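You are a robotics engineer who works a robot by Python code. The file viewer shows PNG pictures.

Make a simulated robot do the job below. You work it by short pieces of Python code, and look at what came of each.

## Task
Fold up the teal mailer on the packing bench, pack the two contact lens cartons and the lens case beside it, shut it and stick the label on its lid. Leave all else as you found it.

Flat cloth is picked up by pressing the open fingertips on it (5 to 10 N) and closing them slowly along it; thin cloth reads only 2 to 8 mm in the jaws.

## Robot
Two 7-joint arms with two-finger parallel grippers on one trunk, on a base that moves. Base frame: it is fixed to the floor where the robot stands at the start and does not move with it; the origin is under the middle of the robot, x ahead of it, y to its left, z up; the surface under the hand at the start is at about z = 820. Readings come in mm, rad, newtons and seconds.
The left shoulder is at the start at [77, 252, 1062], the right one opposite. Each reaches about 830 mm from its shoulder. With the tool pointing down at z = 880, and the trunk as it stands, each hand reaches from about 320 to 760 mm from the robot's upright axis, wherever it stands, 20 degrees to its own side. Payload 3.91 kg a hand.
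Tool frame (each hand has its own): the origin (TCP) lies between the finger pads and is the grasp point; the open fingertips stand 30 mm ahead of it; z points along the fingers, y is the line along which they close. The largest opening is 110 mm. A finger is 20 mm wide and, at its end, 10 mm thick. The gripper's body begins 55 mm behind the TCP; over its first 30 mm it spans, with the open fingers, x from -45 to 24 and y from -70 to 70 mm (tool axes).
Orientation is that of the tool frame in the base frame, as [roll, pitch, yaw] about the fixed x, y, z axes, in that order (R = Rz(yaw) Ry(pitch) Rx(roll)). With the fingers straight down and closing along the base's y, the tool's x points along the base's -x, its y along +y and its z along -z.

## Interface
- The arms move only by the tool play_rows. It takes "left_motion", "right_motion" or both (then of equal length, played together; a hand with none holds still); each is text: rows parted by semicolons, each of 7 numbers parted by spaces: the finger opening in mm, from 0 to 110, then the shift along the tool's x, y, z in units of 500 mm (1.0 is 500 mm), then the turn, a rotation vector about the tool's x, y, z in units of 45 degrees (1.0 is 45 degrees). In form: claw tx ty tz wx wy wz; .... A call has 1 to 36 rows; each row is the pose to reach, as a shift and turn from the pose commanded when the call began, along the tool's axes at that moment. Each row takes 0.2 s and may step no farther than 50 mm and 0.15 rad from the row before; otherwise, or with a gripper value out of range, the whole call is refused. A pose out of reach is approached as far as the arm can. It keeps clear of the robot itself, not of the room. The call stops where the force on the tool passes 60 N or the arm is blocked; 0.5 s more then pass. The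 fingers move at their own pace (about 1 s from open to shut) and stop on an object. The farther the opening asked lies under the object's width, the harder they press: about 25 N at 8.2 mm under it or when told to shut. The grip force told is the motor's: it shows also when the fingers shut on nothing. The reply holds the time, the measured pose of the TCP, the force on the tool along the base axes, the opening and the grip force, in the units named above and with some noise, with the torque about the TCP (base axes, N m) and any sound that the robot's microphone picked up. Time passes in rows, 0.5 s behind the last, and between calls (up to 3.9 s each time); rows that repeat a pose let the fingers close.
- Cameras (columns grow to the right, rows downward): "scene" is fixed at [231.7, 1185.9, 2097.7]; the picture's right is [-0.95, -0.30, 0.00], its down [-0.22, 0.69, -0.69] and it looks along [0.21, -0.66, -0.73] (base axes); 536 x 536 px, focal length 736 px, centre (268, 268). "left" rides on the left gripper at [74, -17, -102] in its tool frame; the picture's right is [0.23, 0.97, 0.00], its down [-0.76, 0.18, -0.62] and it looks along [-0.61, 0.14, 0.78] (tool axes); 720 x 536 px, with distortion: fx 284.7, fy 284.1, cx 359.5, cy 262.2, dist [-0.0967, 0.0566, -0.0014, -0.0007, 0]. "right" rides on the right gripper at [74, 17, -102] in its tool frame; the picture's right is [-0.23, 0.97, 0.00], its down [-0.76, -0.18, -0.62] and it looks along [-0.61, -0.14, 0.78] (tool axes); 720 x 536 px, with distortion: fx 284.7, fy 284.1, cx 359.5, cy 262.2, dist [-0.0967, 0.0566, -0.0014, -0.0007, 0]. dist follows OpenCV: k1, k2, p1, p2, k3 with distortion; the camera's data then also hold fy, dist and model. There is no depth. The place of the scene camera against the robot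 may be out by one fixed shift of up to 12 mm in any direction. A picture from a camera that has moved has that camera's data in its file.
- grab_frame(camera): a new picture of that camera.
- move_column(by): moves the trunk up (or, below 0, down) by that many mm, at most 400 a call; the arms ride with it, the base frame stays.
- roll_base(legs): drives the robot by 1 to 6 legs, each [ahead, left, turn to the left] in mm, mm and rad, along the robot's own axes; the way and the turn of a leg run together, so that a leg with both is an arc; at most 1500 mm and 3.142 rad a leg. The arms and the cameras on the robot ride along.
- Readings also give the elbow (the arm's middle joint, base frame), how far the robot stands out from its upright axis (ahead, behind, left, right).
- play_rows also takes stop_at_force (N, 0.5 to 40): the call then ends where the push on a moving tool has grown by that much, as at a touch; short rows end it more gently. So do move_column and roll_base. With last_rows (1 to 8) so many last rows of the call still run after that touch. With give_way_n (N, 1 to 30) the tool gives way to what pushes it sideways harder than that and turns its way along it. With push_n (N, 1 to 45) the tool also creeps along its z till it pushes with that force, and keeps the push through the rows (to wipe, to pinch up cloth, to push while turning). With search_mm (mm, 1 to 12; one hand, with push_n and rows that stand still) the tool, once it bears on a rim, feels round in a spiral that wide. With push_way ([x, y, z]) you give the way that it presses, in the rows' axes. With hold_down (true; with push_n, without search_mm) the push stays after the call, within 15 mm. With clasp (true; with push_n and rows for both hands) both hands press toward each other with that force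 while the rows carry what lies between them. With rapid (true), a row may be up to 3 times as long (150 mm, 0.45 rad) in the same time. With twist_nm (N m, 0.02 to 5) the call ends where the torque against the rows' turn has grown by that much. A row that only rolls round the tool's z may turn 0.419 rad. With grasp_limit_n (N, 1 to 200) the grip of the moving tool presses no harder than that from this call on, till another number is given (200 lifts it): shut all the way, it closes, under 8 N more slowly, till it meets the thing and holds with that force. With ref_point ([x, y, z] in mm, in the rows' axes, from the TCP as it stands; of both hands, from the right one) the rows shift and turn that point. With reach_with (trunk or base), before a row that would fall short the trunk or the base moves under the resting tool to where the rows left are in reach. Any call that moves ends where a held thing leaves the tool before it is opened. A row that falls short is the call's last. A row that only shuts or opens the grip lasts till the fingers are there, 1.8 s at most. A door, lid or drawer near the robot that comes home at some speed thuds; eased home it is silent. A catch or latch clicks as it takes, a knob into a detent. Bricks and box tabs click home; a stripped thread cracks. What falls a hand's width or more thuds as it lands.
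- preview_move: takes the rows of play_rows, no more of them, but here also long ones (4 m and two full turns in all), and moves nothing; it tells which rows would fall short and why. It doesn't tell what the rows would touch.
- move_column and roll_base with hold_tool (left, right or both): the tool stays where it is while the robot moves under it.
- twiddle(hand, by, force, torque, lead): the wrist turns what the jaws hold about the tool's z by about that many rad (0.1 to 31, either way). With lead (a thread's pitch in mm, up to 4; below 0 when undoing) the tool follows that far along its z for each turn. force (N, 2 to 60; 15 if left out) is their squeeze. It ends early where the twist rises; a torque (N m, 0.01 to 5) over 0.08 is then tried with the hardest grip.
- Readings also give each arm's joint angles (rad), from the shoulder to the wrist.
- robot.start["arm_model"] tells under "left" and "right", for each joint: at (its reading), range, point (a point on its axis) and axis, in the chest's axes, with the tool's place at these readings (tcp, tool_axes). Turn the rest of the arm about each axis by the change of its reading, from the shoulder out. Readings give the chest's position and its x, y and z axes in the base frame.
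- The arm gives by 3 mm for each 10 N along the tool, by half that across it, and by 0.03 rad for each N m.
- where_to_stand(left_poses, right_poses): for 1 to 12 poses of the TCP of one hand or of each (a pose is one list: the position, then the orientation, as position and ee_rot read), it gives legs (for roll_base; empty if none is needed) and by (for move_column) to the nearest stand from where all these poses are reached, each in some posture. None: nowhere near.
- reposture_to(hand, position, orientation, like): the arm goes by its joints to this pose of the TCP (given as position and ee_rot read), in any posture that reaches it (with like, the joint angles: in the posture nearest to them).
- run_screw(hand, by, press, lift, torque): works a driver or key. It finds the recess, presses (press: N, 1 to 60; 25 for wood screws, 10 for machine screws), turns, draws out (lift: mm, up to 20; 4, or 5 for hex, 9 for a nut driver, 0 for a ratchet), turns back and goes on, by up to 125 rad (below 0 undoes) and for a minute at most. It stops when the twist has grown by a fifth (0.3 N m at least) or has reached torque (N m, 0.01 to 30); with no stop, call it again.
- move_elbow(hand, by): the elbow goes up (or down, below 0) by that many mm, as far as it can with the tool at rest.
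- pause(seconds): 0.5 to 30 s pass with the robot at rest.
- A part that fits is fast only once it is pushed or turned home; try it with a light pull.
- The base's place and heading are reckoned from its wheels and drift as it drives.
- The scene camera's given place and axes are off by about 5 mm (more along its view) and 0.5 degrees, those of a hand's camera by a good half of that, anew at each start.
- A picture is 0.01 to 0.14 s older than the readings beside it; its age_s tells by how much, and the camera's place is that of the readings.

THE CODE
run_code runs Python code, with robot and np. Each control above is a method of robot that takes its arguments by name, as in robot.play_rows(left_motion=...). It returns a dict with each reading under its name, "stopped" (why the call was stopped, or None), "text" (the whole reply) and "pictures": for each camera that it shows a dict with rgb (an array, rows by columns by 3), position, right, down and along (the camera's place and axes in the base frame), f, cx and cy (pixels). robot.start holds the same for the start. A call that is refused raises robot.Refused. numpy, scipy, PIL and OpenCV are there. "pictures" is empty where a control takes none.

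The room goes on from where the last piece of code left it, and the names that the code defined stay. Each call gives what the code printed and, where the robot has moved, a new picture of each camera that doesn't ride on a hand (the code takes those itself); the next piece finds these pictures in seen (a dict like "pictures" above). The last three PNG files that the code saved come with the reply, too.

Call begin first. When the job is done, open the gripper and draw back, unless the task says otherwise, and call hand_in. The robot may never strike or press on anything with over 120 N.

Request:
begin()

```text
The code runs in /workdir/runs/start0.
time: 0.0
left_position: [493.9, 66.7, 991.9]
left_ee_rot: [-3.141, 0.001, -3.14]
left_force: [-0.6, 0.3, -0.2]
left_ft_torque: [0.01, -0.02, 0.0]
left_opening: 110.1
left_finger_force: 0.1
left_joint angles: [2.136, 0.353, -1.211, 1.682, 1.614, -1.929, 1.34]
left_elbow: [400.1, 339.1, 1071.1]
right_position: [496.0, -334.6, 1038.9]
right_ee_rot: [-3.141, 0.0, 3.14]
right_force: [-0.3, 0.1, 0.2]
right_ft_torque: [0.01, -0.03, -0.04]
right_opening: 109.9
right_finger_force: 0.0
right_joint angles: [-0.045, 2.292, 0.74, 1.742, 2.136, -1.471, 0.606]
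right_elbow: [228.1, -487.6, 1241.0]
trunk travel left (down, up): [-325.0, 189.0]
robot x, y, heading: [1.2, 2.9, 0.002]
stands out: [548.0, 311.0, 411.0, 570.0]
chest position: [59.9, -0.1, 1071.9]
chest axes: [[0.8457, 0.0, -0.5337], [0.0, 1.0, 0.0], [0.5337, 0.0, 0.8457]]
at 0 s; pictures: scene
```

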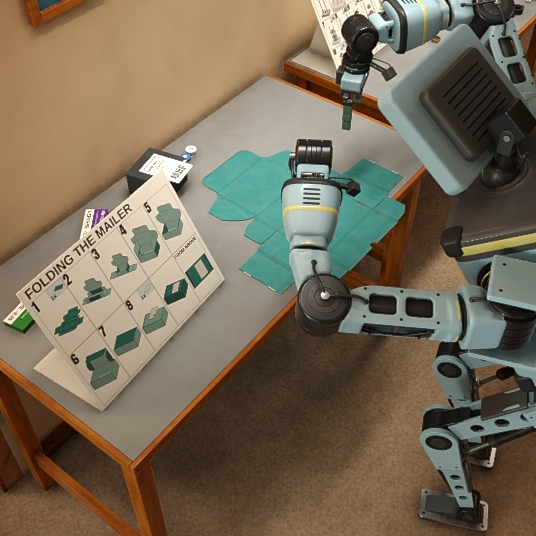

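```python
from PIL import Image
import numpy as np, cv2, json
print(robot.start.keys())
def save(p, name, scale=1):
    im=Image.fromarray(p['rgb'])
    if scale!=1: im=im.resize((int(im.width*scale),int(im.height*scale)),Image.LANCZOS)
    im.save(name)
r=robot.grab_frame(camera='left'); print(r.keys()); pl=r['pictures']['left']; print({k:v for k,v in pl.items() if k!='rgb'})
save(pl,'l.png',1.5)
r=robot.grab_frame(camera='right'); pr=r['pictures']['right']; save(pr,'r.png',1.5)
ps=robot.start['pictures']['scene']; print({k:v for k,v in ps.items() if k!='rgb'})
save(ps,'s.png',2.2)
print(robot.start['arm_model'])
```

```text
dict_keys(['stopped', 'text', 'time', 'left_position', 'left_ee_rot', 'left_force', 'left_ft_torque', 'left_opening', 'left_finger_force', 'left_joint angles', 'left_elbow', 'right_position', 'right_ee_rot', 'right_force', 'right_ft_torque', 'right_opening', 'right_finger_force', 'right_joint angles', 'right_elbow', 'trunk travel left (down, up)', 'robot x, y, heading', 'stands out', 'chest position', 'chest axes', 'pictures', 'arm_model'])
dict_keys(['stopped', 'text', 'taken', 'pictures'])
{'position': array([ 420.5,   49.3, 1095.9]), 'right': array([-2.290e-01,  9.734e-01,  2.000e-04]), 'down': array([0.7604, 0.1787, 0.6243]), 'along': array([ 0.6077,  0.1431, -0.7811]), 'f': 284.7, 'cx': 359.5, 'cy': 262.2, 'fy': 284.1, 'dist': array([-0.0967,  0.0566, -0.0014, -0.0007,  0.    ]), 'model': 'radial', 'age_s': 0.128}
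{'position': array([ 231.7, 1185.9, 2097.7]), 'right': array([-0.9536, -0.3011,  0.    ]), 'down': array([-0.2185,  0.6919, -0.6882]), 'along': array([ 0.2072, -0.6562, -0.7256]), 'f': 736.3, 'cx': 268.0, 'cy': 268.0, 'age_s': 0.102}
{'left': {'at': [2.13611, 0.35168, -1.21178, 1.68215, 1.61495, -1.92807, 1.34041], 'range': [[-1.15192, 2.96706], [-0.40143, 2.56563], [-2.56563, 2.56563], [0.03491, 2.51327], [-2.86234, 2.86234], [-2.00713, 2.00713], [-3.00197, 3.00197]], 'point': [[20.0, 182.0, 0.0], [20.0, 252.0, 0.0], [99.2, 286.4, 50.2], [286.4, 340.3, 181.4], [309.8, 258.0, 238.4], [308.9, 67.6, 324.2], [338.2, 67.5, 277.6]], 'axis': [[0.0, -1.0, 0.0], [-0.5356, 0.0, 0.8445], [-0.7928, -0.3446, -0.5028], [0.6037, -0.3299, -0.7257], [0.0045, 0.9117, -0.4107], [-0.8231, -0.2299, -0.5193], [-0.5336, 0.0001, 0.8457]], 'slides': [False, False, False, False, False, False, False], 'tcp': [410.3, 67.5, 163.5], 'tool_axes': [[-0.8457, -0.0015, -0.5336], [-0.0012, 1.0, -0.0009], [0.5336, -0.0001, -0.8457]]}, 'right': {'at': [-0.04555, 2.29232, 0.74072, 1.74201, 2.13541, -1.47166, 0.6065], 'range': [[-1.15192, 2.96706], [-0.40143, 2.56563], [-2.56563, 2.56563], [0.03491, 2.51327], [-2.86234, 2.86234], [-2.00713, 2.00713], [-3.00197, 3.00197]], 'point': [[20.0, -182.0, 0.0], [20.0, -252.0, 0.0], [23.0, -327.0, 65.9], [52.8, -488.5, 233.8], [130.8, -452.7, 290.4], [286.2, -334.2, 364.2], [315.6, -334.2, 317.7]], 'axis': [[0.0, -1.0, 0.0], [-0.999, 0.0, 0.0456], [0.0301, -0.7508, 0.6598], [-0.6489, 0.4874, 0.5843], [0.744, 0.5672, 0.3531], [0.4818, -0.8216, 0.3046], [0.5342, -0.0002, -0.8453]], 'slides': [False, False, False, False, False, False, False], 'tcp': [387.7, -334.2, 203.5], 'tool_axes': [[-0.8453, 0.0, -0.5342], [0.0, 1.0, -0.0002], [0.5342, -0.0002, -0.8453]]}}
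at 0 s; pictures: l.png, r.png, s.png
```

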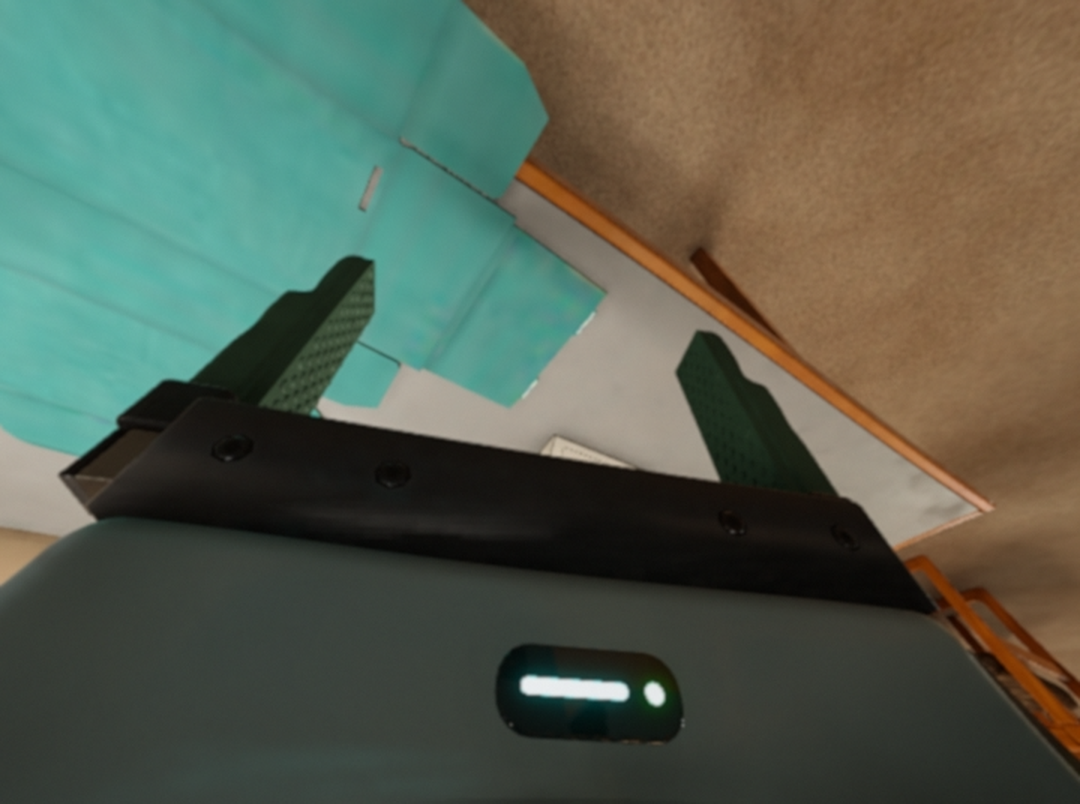

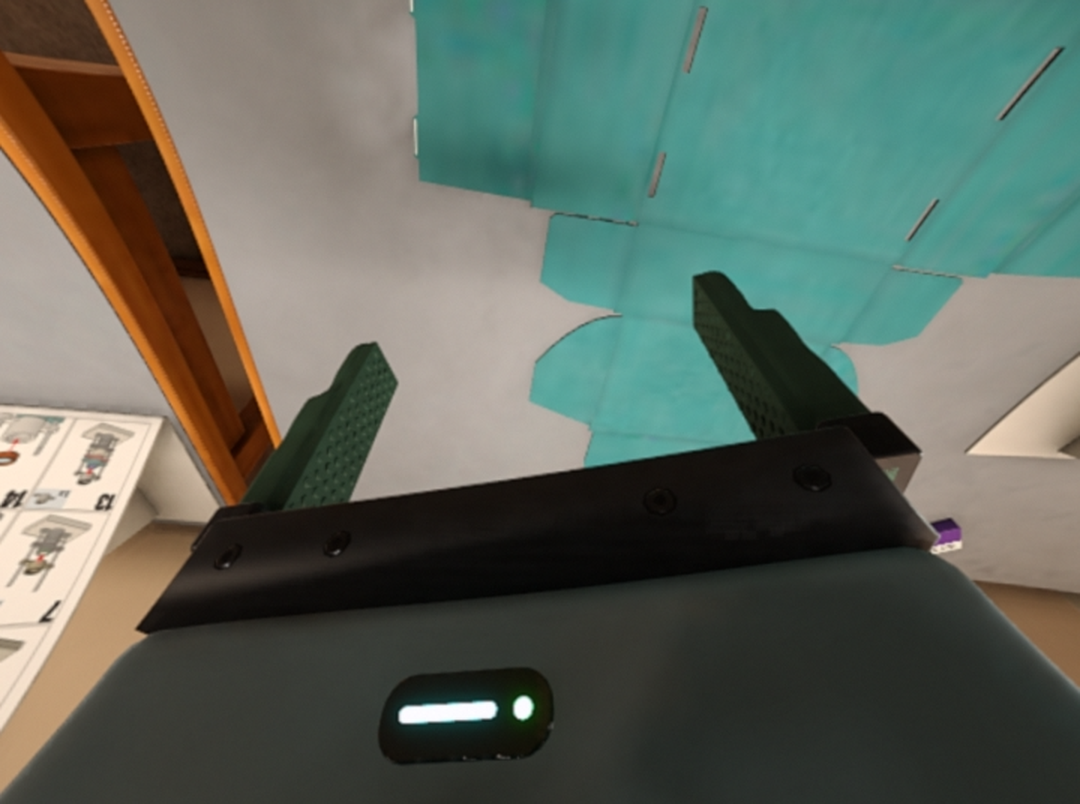

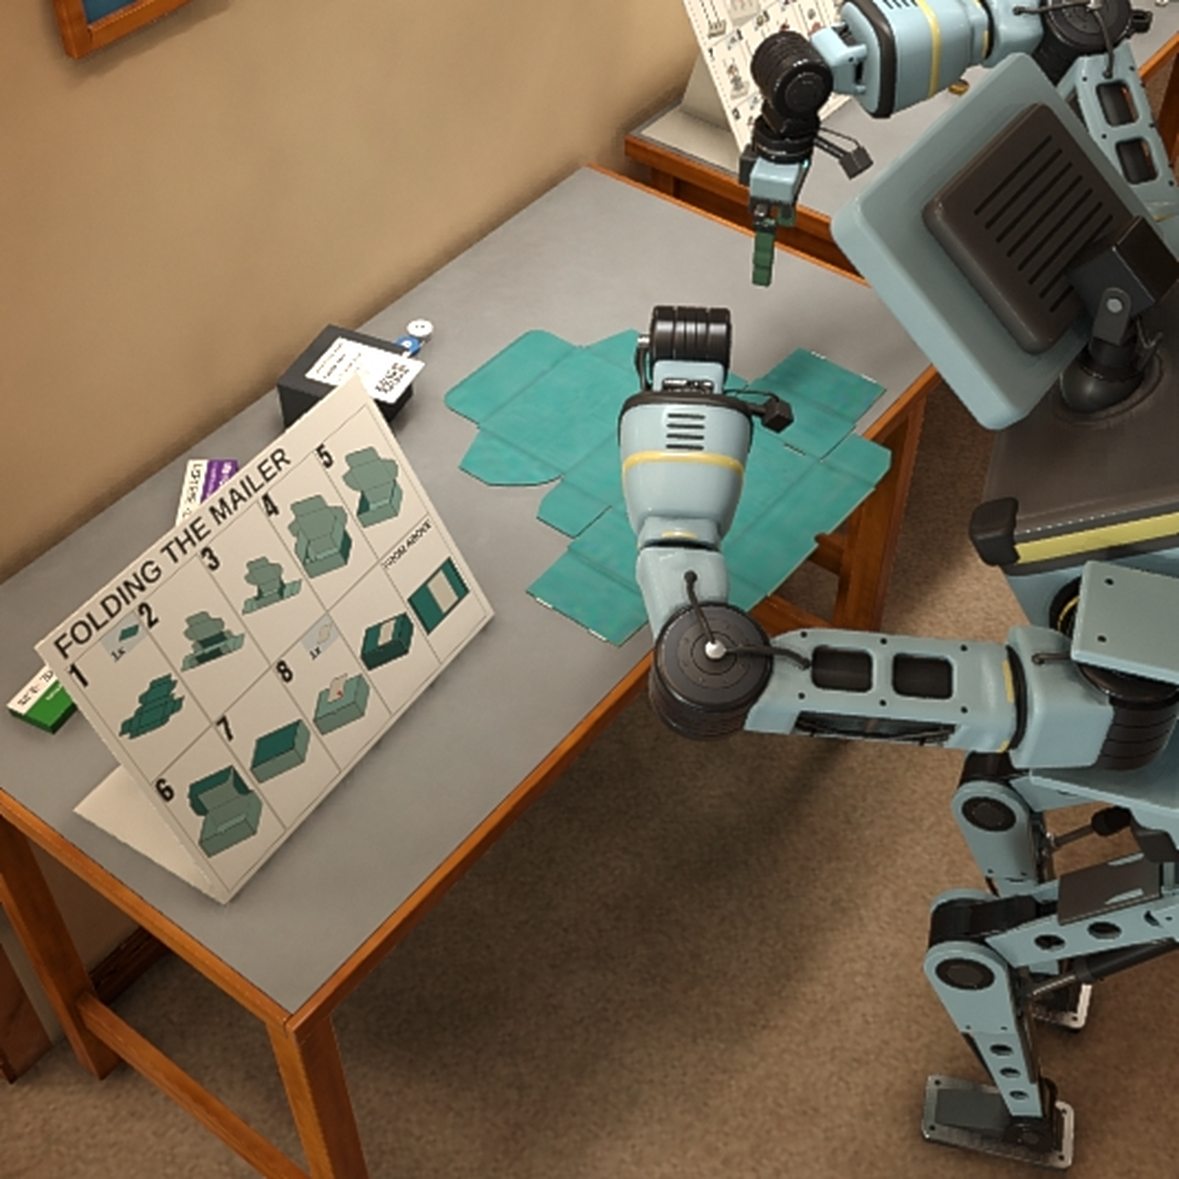

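```python
from scipy.spatial.transform import Rotation as Rot, Slerp
from PIL import ImageDraw
def proj(p, P):
    P=np.asarray(P,float); d=P-p['position']
    x=d@p['right']; y=d@p['down']; z=d@p['along']
    z=np.where(z<1e-3,1e-3,z)
    x=x/z; y=y/z
    if 'dist' in p:
        k1,k2,p1,p2,k3=p['dist']; r2=x*x+y*y
        f=1+k1*r2+k2*r2*r2+k3*r2**3
        x,y=x*f+2*p1*x*y+p2*(r2+2*x*x), y*f+p1*(r2+2*y*y)+2*p2*x*y
    return np.stack([p['cx']+p['f']*x, p['cy']+p.get('fy',p['f'])*y],-1)
def ray(p,u,v):
    if 'dist' in p:
        K=np.array([[p['f'],0,p['cx']],[0,p['fy'],p['cy']],[0,0,1]])
        x,y=cv2.undistortPointsIter(np.array([[[u,v]]],float),K,np.array(p['dist']),None,None,(3,100,1e-9))[0,0]
    else:
        x=(u-p['cx'])/p['f']; y=(v-p['cy'])/p['f']
    d=p['along']+x*p['right']+y*p['down']
    return d/np.linalg.norm(d)
def hit(p,u,v,z=820):
    d=ray(p,u,v); t=(z-p['position'][2])/d[2]
    return p['position']+t*d
def tri(obs):
    A=np.zeros((3,3)); b=np.zeros(3)
    for p,u,v in obs:
        d=ray(p,u,v); M=np.eye(3)-np.outer(d,d); A+=M; b+=M@p['position']
    X=np.linalg.solve(A,b)
    return X,[np.round(proj(p,X)-[u,v],1) for p,u,v in obs]
def ortho(p,xr,yr,z=820,s=1.0,grid=50,name=None,frame=None):
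    # up = +x, left=+y
    xs=np.arange(xr[1],xr[0],-1/s); ys=np.arange(yr[1],yr[0],-1/s)
    Y,X=np.meshgrid(ys,xs)
    P=np.stack([X,Y,np.full_like(X,z)],-1)
    if frame is not None: P=P@frame[1].T+frame[0]
    uv=proj(p,P).astype(np.float32)
    im=cv2.remap(p['rgb'],uv[...,0],uv[...,1],cv2.INTER_CUBIC)
    im=Image.fromarray(im); d=ImageDraw.Draw(im,'RGBA')
    if grid:
        for x in np.arange(np.ceil(xr[0]/grid)*grid,xr[1],grid):
            r=(xr[1]-x)*s; d.line([(0,r),(im.width,r)],fill=(255,255,0,70)); d.text((2,r),str(int(x)),fill=(255,0,0,255))
        for y in np.arange(np.ceil(yr[0]/grid)*grid,yr[1],grid):
            c=(yr[1]-y)*s; d.line([(c,0),(c,im.height)],fill=(255,255,0,70)); d.text((c+2,2),str(int(y)),fill=(255,0,0,255))
    if name: im.save(name)
    return im
ortho(ps,(150,1250),(-800,700),s=0.8,grid=100,name='o.png')
ortho(pl,(250,900),(-400,400),s=1.3,name='ol.png')
ortho(pr,(250,900),(-600,200),s=1.3,name='or.png')
```

```text
at 0 s; pictures: o.png, ol.png, or.png
```

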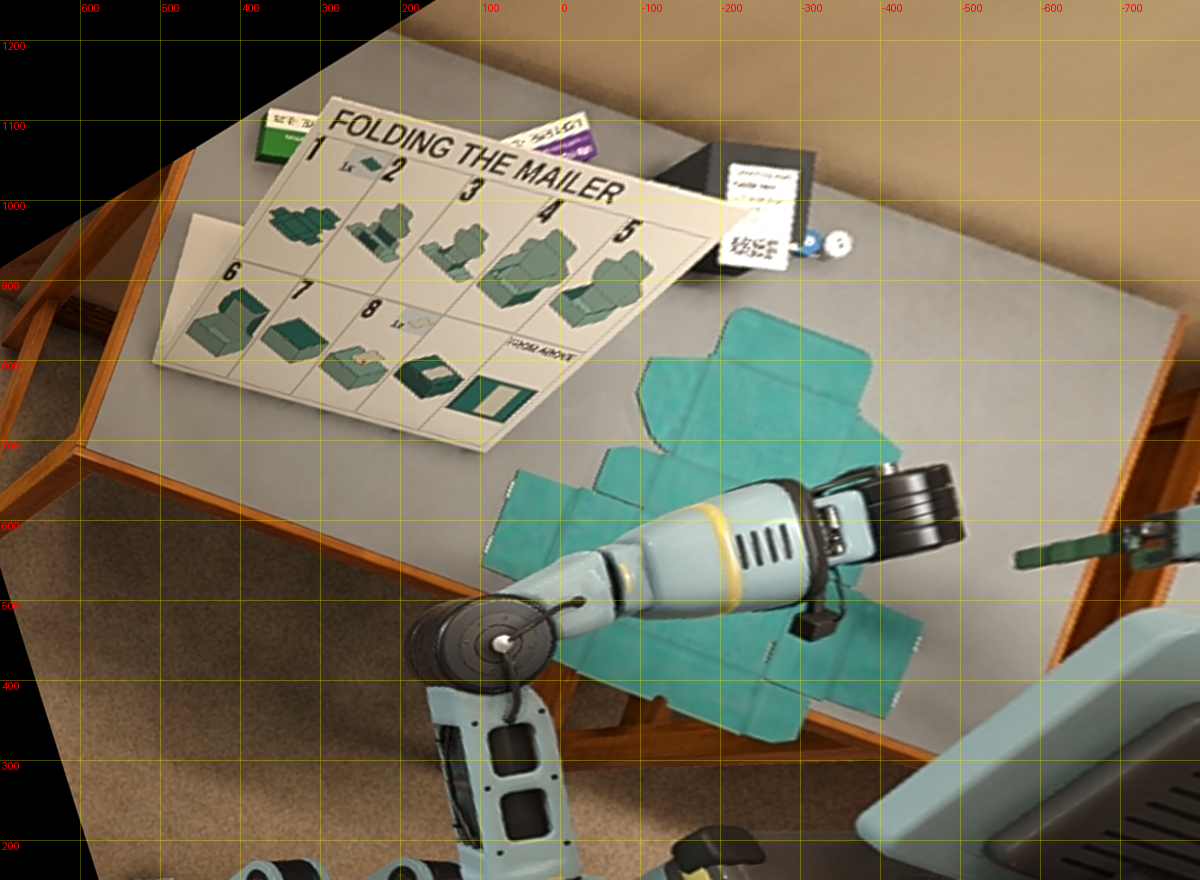

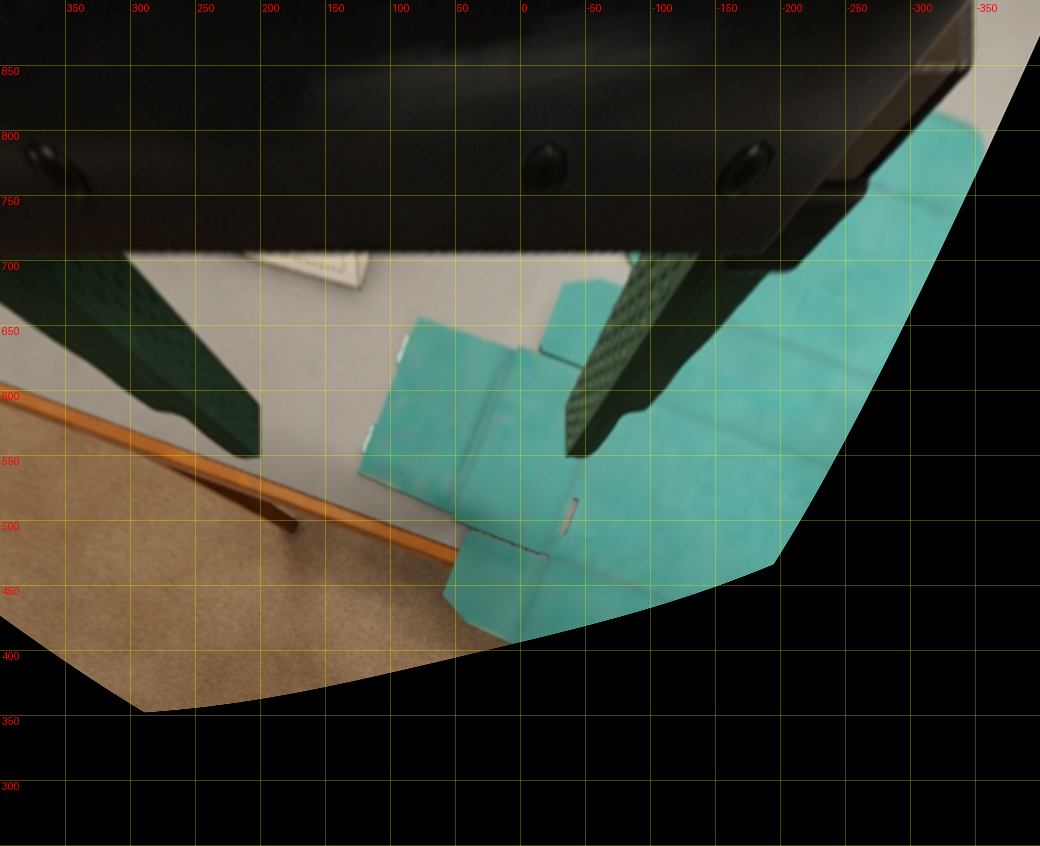

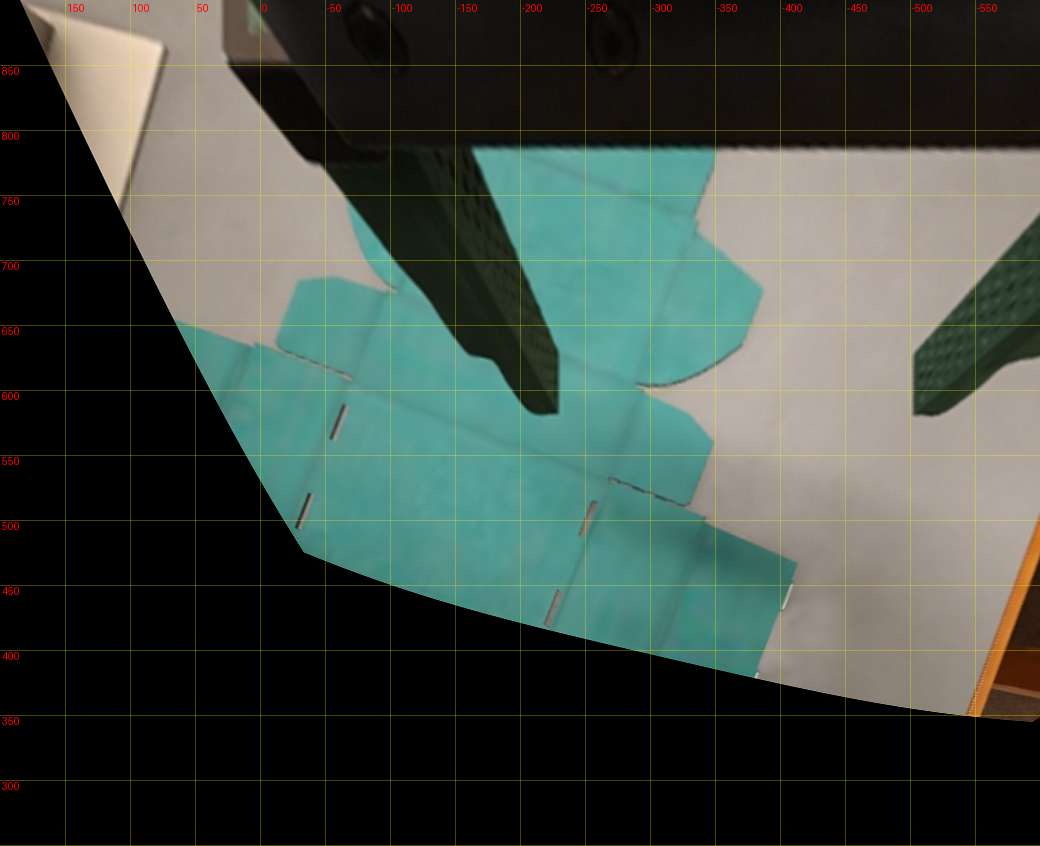

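```python
S=dict(robot.start)
CMD={}
OPEN={'left':110.,'right':110.}
def Rm(rpy): return Rot.from_euler('xyz',rpy).as_matrix()
def rpy(R): return Rot.from_matrix(R).as_euler('xyz')
def meas(h): return np.array(S[h+'_position'],float), Rm(S[h+'_ee_rot'])
def resync(h=None):
    for k in ([h] if h else ['left','right']): CMD[k]=meas(k)
resync()
def upd(r):
    for k,v in r.items():
        if k not in('pictures',): S[k]=v
def rx(a): return Rot.from_euler('x',a,degrees=True).as_matrix()
def ry(a): return Rot.from_euler('y',a,degrees=True).as_matrix()
def rz(a): return Rot.from_euler('z',a,degrees=True).as_matrix()
DOWN=np.array([[-1.,0,0],[0,1,0],[0,0,-1]])
def rowtxt(h,poses):
    p0,R0=CMD[h]; out=[]
    for p,R,o in poses:
        t=R0.T@(np.asarray(p)-p0)/500; w=Rot.from_matrix(R0.T@R).as_rotvec()/(np.pi/4)
        out.append('%.2f %.5f %.5f %.5f %.5f %.5f %.5f'%(o,*t,*w))
    return '; '.join(out)
def nsteps(a,b,step,astep):
    return max(1,int(np.ceil(max(np.linalg.norm(np.asarray(b[0])-a[0])/step, Rot.from_matrix(a[1].T@b[1]).magnitude()/astep)-1e-6)))
def interp(a,b,n):
    w=Rot.from_matrix(a[1].T@b[1]).as_rotvec()
    return [(a[0]+(np.asarray(b[0])-a[0])*i/n, a[1]@Rot.from_rotvec(w*i/n).as_matrix(), b[2]) for i in range(1,n+1)]
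def brief(r):
    s='t=%.0f stop=%s'%(r['time'],r['stopped'])
    return s
def grab(c):
    return robot.grab_frame(camera=c)['pictures'][c]
def raw_play(P,**kw):
    # P: dict hand-> list of poses in base frame
    n=len(next(iter(P.values())))
    for i in range(0,n,36):
        args={h+'_motion':rowtxt(h,P[h][i:i+36]) for h in P}
        r=robot.play_rows(**args,**kw); upd(r)
        for h in P:
            last=P[h][i:i+36][-1]; OPEN[h]=last[2]
            CMD[h]=(np.array(last[0],float),last[1])
        if r['stopped']:
            for h in P: resync(h)
            break
    return r
a=np.radians(-20.3)
A=rz(-20.3)
# where card is
for uv in [(222/2.2,903/2.2),(493/2.2,613/2.2)]: print(hit(ps,*uv))
tgt=(np.array([470.,330,1000]),A@ry(-75)@DOWN,110)
print(tgt[1])
P=interp(CMD['left']+(110,),tgt,nsteps(CMD['left'],tgt,40,0.12))
r=robot.preview_move(left_motion=rowtxt('left',P)); print(r['text'])
```

```text
[799.06606509 510.40116969 820.        ]
[684.92584022  94.57652095 820.        ]
[[-0.24274352  0.34693565  0.90593114]
 [ 0.08979355  0.93788893 -0.33511411]
 [-0.96592583  0.         -0.25881905]]
every row is in reach
at 0 s; pictures: scene
```

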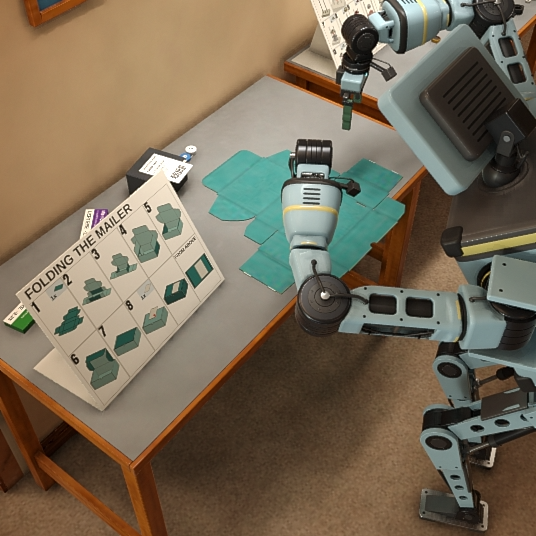

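```python
def path(h,wps,step=40,astep=0.12,start=None):
    cur=start or (CMD[h][0],CMD[h][1],OPEN[h]); P=[]
    for w in wps:
        p=cur[0] if w[0] is None else np.array(w[0],float)
        R=cur[1] if len(w)<2 or w[1] is None else w[1]
        o=cur[2] if len(w)<3 or w[2] is None else w[2]
        nx=(p,R,o); P+=interp(cur,nx,nsteps(cur,nx,step,astep)); cur=nx
    return P
def rep(h):
    p,R=meas(h); e=p-CMD[h][0]; ea=np.degrees(Rot.from_matrix(CMD[h][1].T@R).magnitude())
    print(h,'p',np.round(p,1),'err',np.round(e,1),'%.1fdeg'%ea,'F',S[h+'_force'],'open',S[h+'_opening'],'grip',S[h+'_finger_force'])
def go(h,wps,step=40,astep=0.12,**kw):
    r=raw_play({h:path(h,wps,step,astep)},**kw); print(brief(r)); rep(h); return r
B=rz(-15)
r=go('left',[([590,345,1060],B@ry(-62)@DOWN)])
print(r['text'])
p=grab('left'); Image.fromarray(p['rgb'][::-1,::-1]).resize((1440,1072),Image.LANCZOS).save('l.png')
```

```text
t=2 stop=None
left p [ 589.9  344.1 1060.5] err [-0.1 -0.9  0.5] 0.2deg F [-0.6, -1.1, 0.8] open 110.1 grip 0.1
time: 2.5
left_position: [589.9, 344.1, 1060.5]
left_ee_rot: [3.137, 1.081, 2.879]
left_force: [-0.6, -1.1, 0.8]
left_ft_torque: [0.01, -0.04, -0.01]
left_opening: 110.1
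left_finger_force: 0.1
left_joint angles: [1.981, 1.3, -1.115, 2.042, 1.124, -0.916, 0.602]
left_elbow: [193.9, 562.9, 1056.8]
right_position: [496.0, -334.7, 1038.8]
right_ee_rot: [-3.141, 0.0, 3.14]
right_force: [-0.3, -0.2, 0.2]
right_ft_torque: [0.03, -0.01, -0.01]
right_opening: 109.9
right_finger_force: 0.2
right_joint angles: [-0.047, 2.292, 0.74, 1.744, 2.135, -1.47, 0.606]
right_elbow: [226.5, -489.3, 1242.7]
left joints allow a turn about the tool's z of: [3.665, -2.443]
trunk travel left (down, up): [-325.0, 189.0]
robot x, y, heading: [1.2, 2.9, 0.002]
stands out: [636.0, 311.0, 638.0, 570.0]
chest position: [59.7, 0.5, 1073.1]
chest axes: [[0.8461, 0.0, -0.533], [0.0001, 1.0, 0.0001], [0.533, -0.0001, 0.8461]]
at 2 s; pictures: scene, l.png
```

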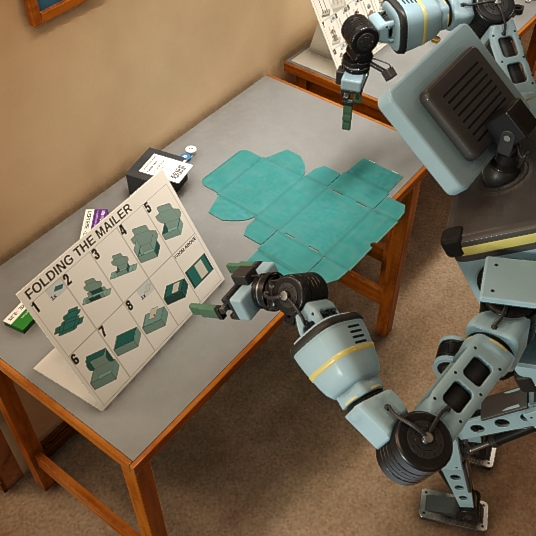

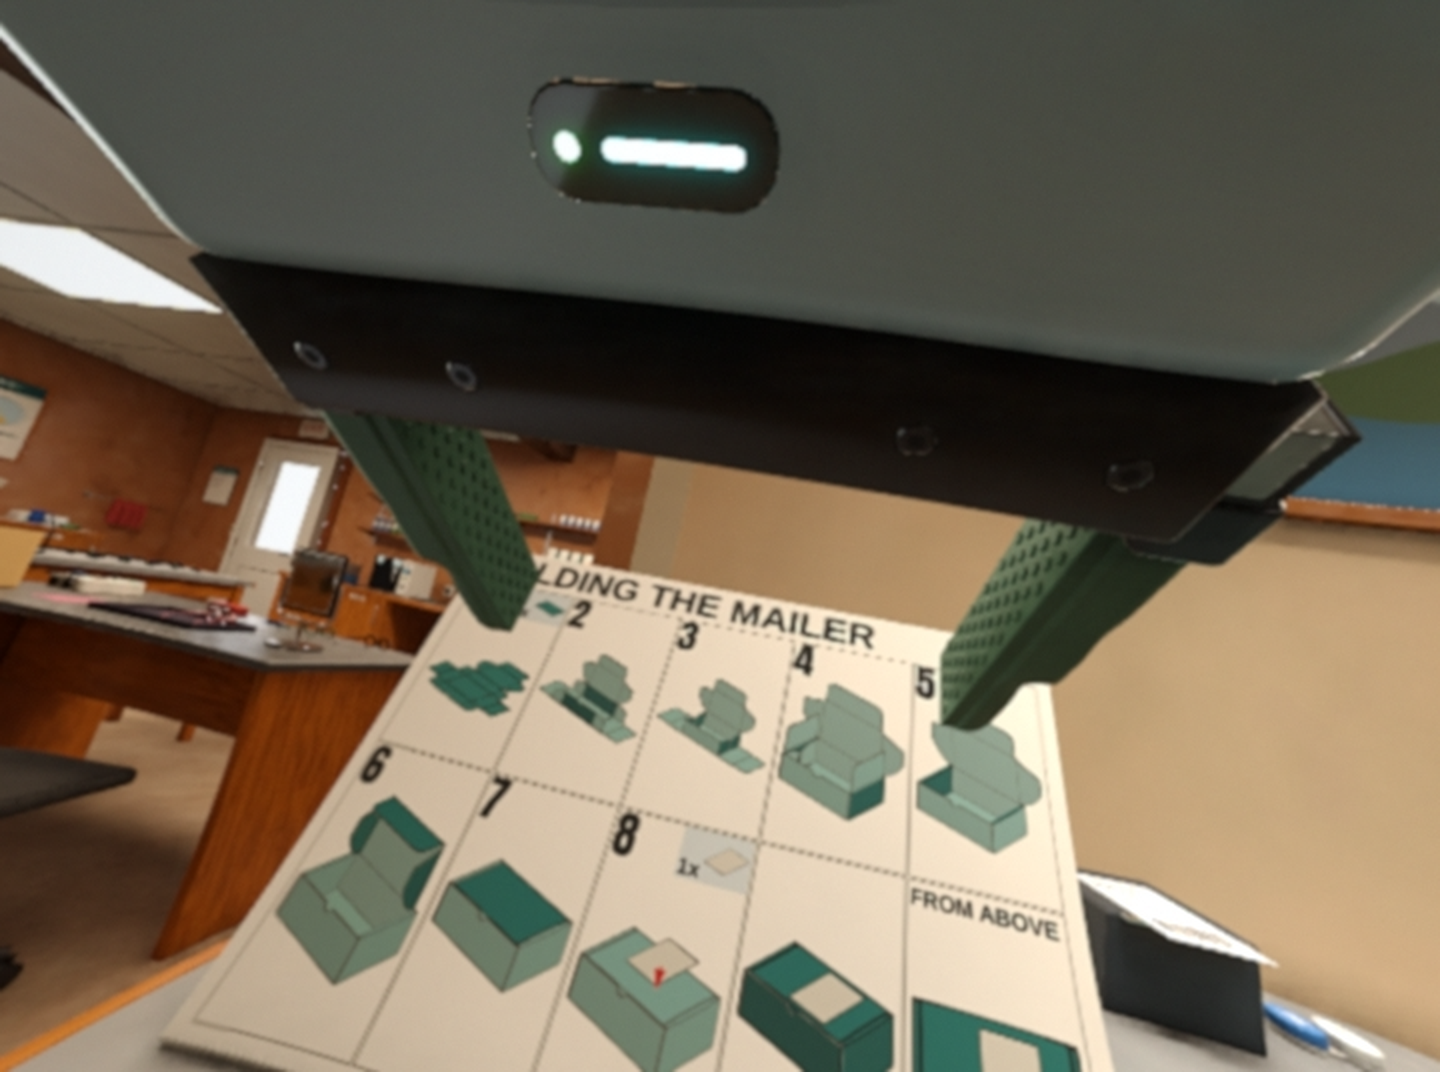

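```python
pc0=p
X1,e1=tri([(ps,361/2.2,374/2.2),(pc0,720-1050/2,536-645/2)]); print(X1,e1)
X2,e2=tri([(ps,222/2.2,903/2.2),(pc0,720-163/2,536-1046/2)]); print(X2,e2)
X3=hit(ps,493/2.2,613/2.2); 
# top right corner: on ray, perpendicular to bottom edge
e=(X3-hit(ps,222/2.2,903/2.2)); e/=np.linalg.norm(e)
d=ray(ps,361/2.2,374/2.2); t=((X3-ps['position'])@e)/(d@e); print(ps['position']+t*d)
d=ray(ps,35/2.2,648/2.2); t=((hit(ps,222/2.2,903/2.2)-ps['position'])@e)/(d@e); print(ps['position']+t*d)
```

```text
[ 821.9278981    71.49746416 1091.62168832] [array([-1.8,  1.5]), array([-3.7,  0.9])]
[788.25598611 521.02022426 827.43048351] [array([1.9, 3.8]), array([-14.9,  12.3])]
[ 825.38755885   56.02100915 1082.7561727 ]
[ 943.71555831  470.69615044 1081.54790637]
at 2 s; pictures: none, as the robot has not moved
```

```python
c0=np.array([796,513,822.]); ce=np.array([687,95,822.])-c0; cu=np.array([142,-38,262.]); 
cn=np.cross(ce,cu); cn/=np.linalg.norm(cn); print(cn)
pics=[]
Rc=B@ry(-48)@DOWN
for i,(s,t) in enumerate([(0.72,0.16),(0.28,0.16),(0.28,0.58),(0.72,0.58)]):
    tip=c0+s*ce+t*cu+cn*75+np.array([0,0,45])
    tcp=tip-30*Rc[:,2]
    go('left',[(tcp,Rc)])
    pics.append(grab('left'))
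ex=ce/np.linalg.norm(ce); eu=cu-ex*(cu@ex); eu/=np.linalg.norm(eu)
F=(c0,np.stack([eu,-ex,cn],1))
ims=[ortho(pics[0],(0,170),(-440,-170),z=0,s=2.8,grid=0,frame=F),ortho(pics[1],(0,170),(-270,0),z=0,s=2.8,grid=0,frame=F),ortho(pics[2],(130,300),(-270,0),z=0,s=2.8,grid=0,frame=F),ortho(pics[3],(130,300),(-440,-170),z=0,s=2.8,grid=0,frame=F)]
W,H=ims[0].size; im=Image.new('RGB',(2*W,2*H))
im.paste(ims[2],(0,0));im.paste(ims[3],(W,0));im.paste(ims[1],(0,H));im.paste(ims[0],(W,H)); im.save('card.png')
```

```text
[-0.84389739  0.22005937  0.48929651]
t=4 stop=None
left p [655.7 228.3 966.9] err [0.3 0.1 1.2] 0.2deg F [0.1, -0.3, -0.3] open 110.1 grip 0.1
t=5 stop=None
left p [703.3 412.1 965.7] err [-0.1 -0.1  0. ] 0.1deg F [0.1, -0.3, -0.3] open 110.1 grip 0.0
t=7 stop=None
left p [ 763.8  395.8 1075.1] err [ 0.8 -0.4 -0.6] 0.2deg F [-0.3, 0.5, -0.2] open 110.1 grip 0.3
t=9 stop=None
left p [ 717.7  212.4 1075.5] err [ 2.6  0.1 -0.2] 0.1deg F [1.3, -0.2, -0.1] open 110.1 grip 0.0
at 9 s; pictures: scene, card.png
```

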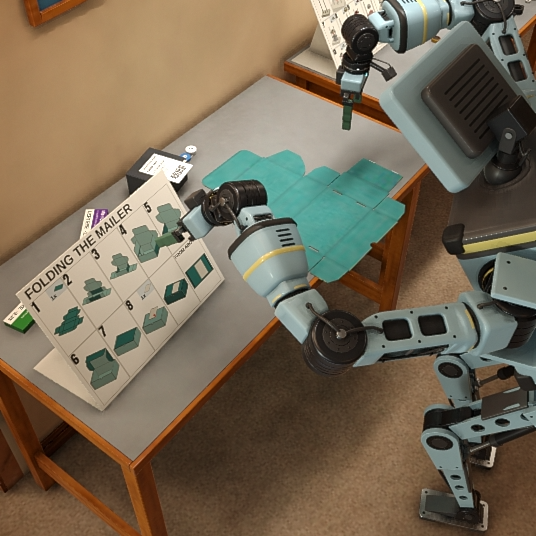

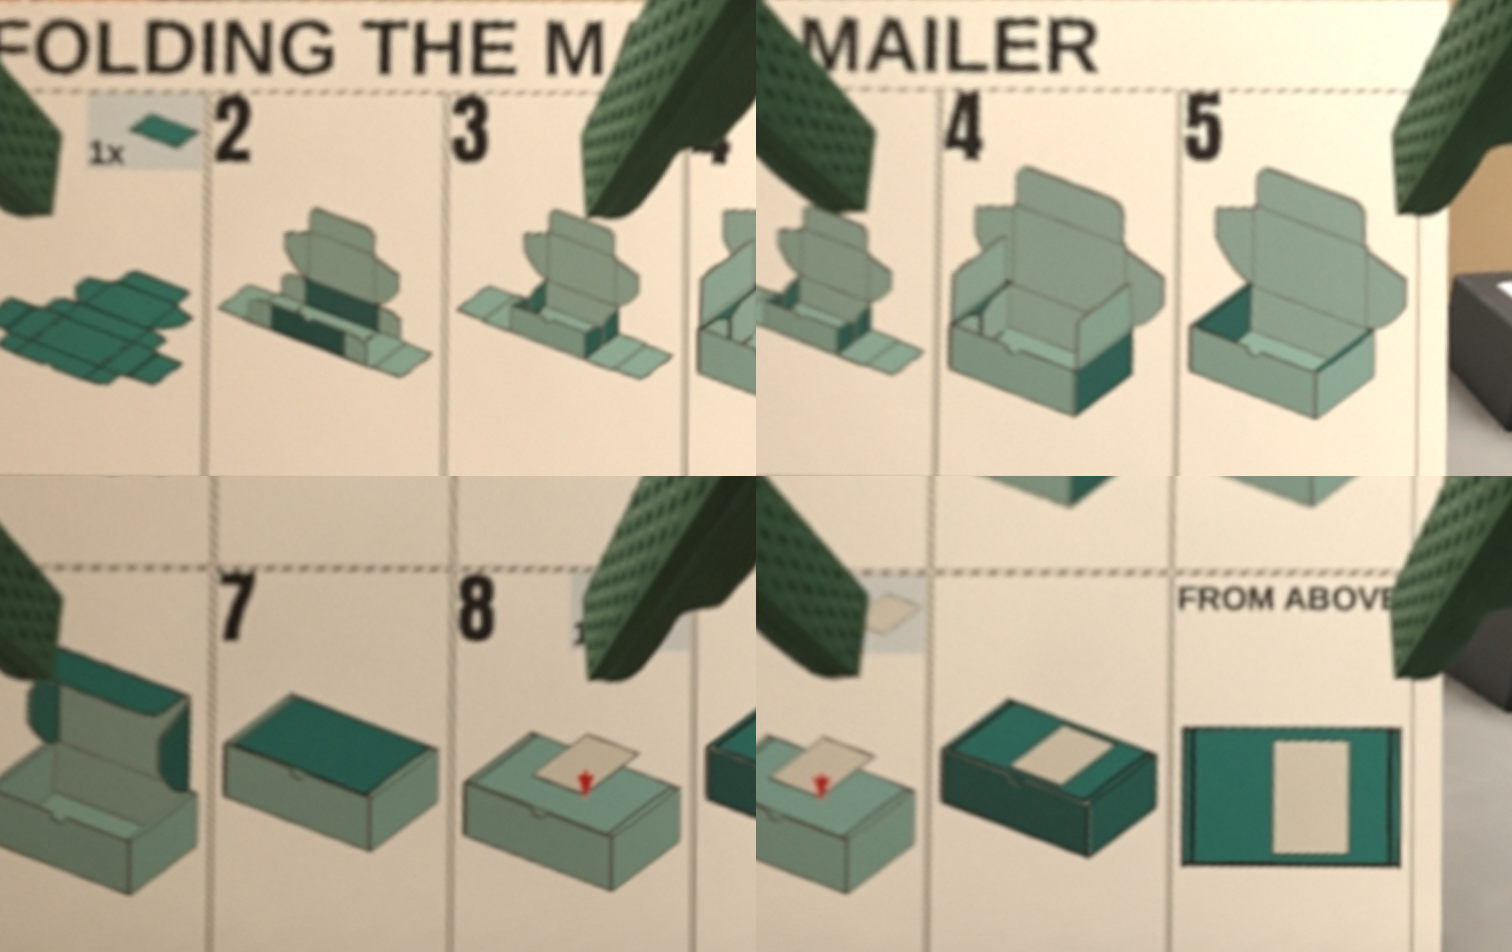

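```python
go('left',[([600,245,1080],Rc),([480,280,1060],DOWN)])
r=robot.roll_base(legs=[[0,0,np.radians(-20.3)]]); upd(r); resync(); print(r['text'])
```

```text
t=12 stop=None
left p [ 480.7  282.2 1059.7] err [ 0.7  2.2 -0.3] 0.2deg F [0.6, 0.7, 0.3] open 110.1 grip 0.1
time: 13.7
left_position: [550.5, 91.6, 1058.8]
left_ee_rot: [-3.141, -0.003, 2.774]
left_force: [-0.6, 0.3, -1.2]
left_ft_torque: [0.01, 0.04, -0.01]
left_opening: 110.1
left_finger_force: 0.0
left_joint angles: [2.447, 0.916, -1.417, 1.798, 1.864, -1.913, 0.946]
left_elbow: [448.7, 361.6, 1138.8]
right_position: [344.6, -488.6, 1037.7]
right_ee_rot: [-3.141, 0.001, 2.778]
right_force: [0.3, -0.4, -1.2]
right_ft_torque: [-0.02, 0.0, 0.01]
right_opening: 109.9
right_finger_force: 0.0
right_joint angles: [-0.049, 2.292, 0.738, 1.744, 2.135, -1.468, 0.607]
right_elbow: [41.4, -537.6, 1244.0]
trunk travel left (down, up): [-327.0, 188.0]
robot x, y, heading: [1.1, 2.3, -0.368]
stands out: [548.0, 311.0, 570.0, 569.0]
chest position: [56.1, -21.3, 1075.2]
chest axes: [[0.7908, -0.3024, -0.5322], [0.357, 0.9341, -0.0002], [0.4972, -0.1898, 0.8466]]
at 14 s; pictures: scene
```

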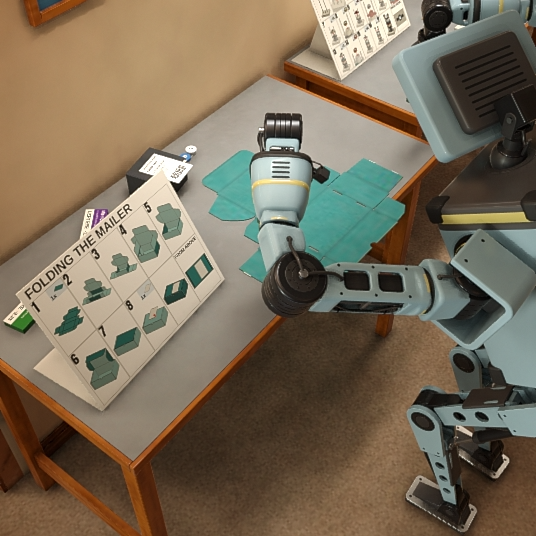

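```python
O=np.array([512.,-148,820]); A=rz(-20.3)
def W(p): return O+A@np.asarray(p,float)
def L(p): return A.T@(np.asarray(p,float)-O)
def lpose(h):
    p,R=meas(h); return L(p),A.T@R
def toW(wps):
    out=[]
    for w in wps:
        w=list(w)+[None]*(3-len(w))
        out.append((None if w[0] is None else W(w[0]), None if w[1] is None else A@w[1], w[2]))
    return out
def rep(h):
    p,R=meas(h); e=A.T@(p-CMD[h][0]); ea=np.degrees(Rot.from_matrix(CMD[h][1].T@R).magnitude())
    print(' ',h,'p',np.round(L(p),1),'err',np.round(e,1),'%.1fdeg'%ea,'F',np.round(A.T@S[h+'_force'],1),'open',S[h+'_opening'],'grip',S[h+'_finger_force'])
def extra(r):
    known=('time','left_','right_','trunk travel','robot x','stands out','chest')
    for l in r['text'].split('\n'):
        if not l.startswith(known) and 'joints allow' not in l: print('  >>',l)
def mv(h,wps,step=40,astep=0.12,**kw):
    r=raw_play({h:path(h,toW(wps),step,astep)},**kw); print(brief(r)); rep(h); extra(r); return r
def top(p,xr,yr,z=0,s=2,grid=50,name=None): return ortho(p,xr,yr,z=z,s=s,grid=grid,name=name,frame=(O,A))
mv('left',[([-90,300,240],DOWN)])
V=[]
for pos in [(-80,-100,220),(-80,30,220),(80,0,220)]:
    mv('right',[(pos,ry(10)@DOWN)]); V.append(grab('right'))
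for i,p in enumerate(V): top(p,(-180,380),(-320,320),z=2,s=2,name='v%d.png'%i)
```

```text
t=15 stop=None
  left p [-89.9 300.1 240.4] err [0.1 0.1 0.4] 0.3deg F [ 0.3 -0.6  1. ] open 110.1 grip 0.0
t=16 stop=None
  right p [ -65.3 -183.5  220.3] err [ 14.7 -83.5   0.3] 3.0deg F [ 0.1  1.4 -0.2] open 109.9 grip 0.0
  >> right hand out of reach, approached as far as the arm can: row 6 (row 6: joint 2 at its end (1 is at the shoulder); short by 14.0 mm and 0.017 rad)
t=17 stop=None
  right p [ -65.  -183.7  220. ] err [  15.  -213.7    0. ] 3.0deg F [-0.4 -1.  -0.1] open 109.9 grip 0.0
  >> right hand out of reach, approached as far as the arm can: row 1 (row 1: joint 2 at its end (1 is at the shoulder); short by 32.0 mm and 0.0 rad)
t=18 stop=None
  right p [ -56.4 -187.4  220.4] err [-136.4 -187.4    0.4] 3.4deg F [-0.8 -0.1  0.3] open 109.9 grip 0.0
  >> right hand out of reach, approached as far as the arm can: row 1 (row 1: joint 2 at its end (1 is at the shoulder); short by 23.0 mm and 0.0 rad)
at 17 s; pictures: scene, v0.png, v1.png, v2.png
```

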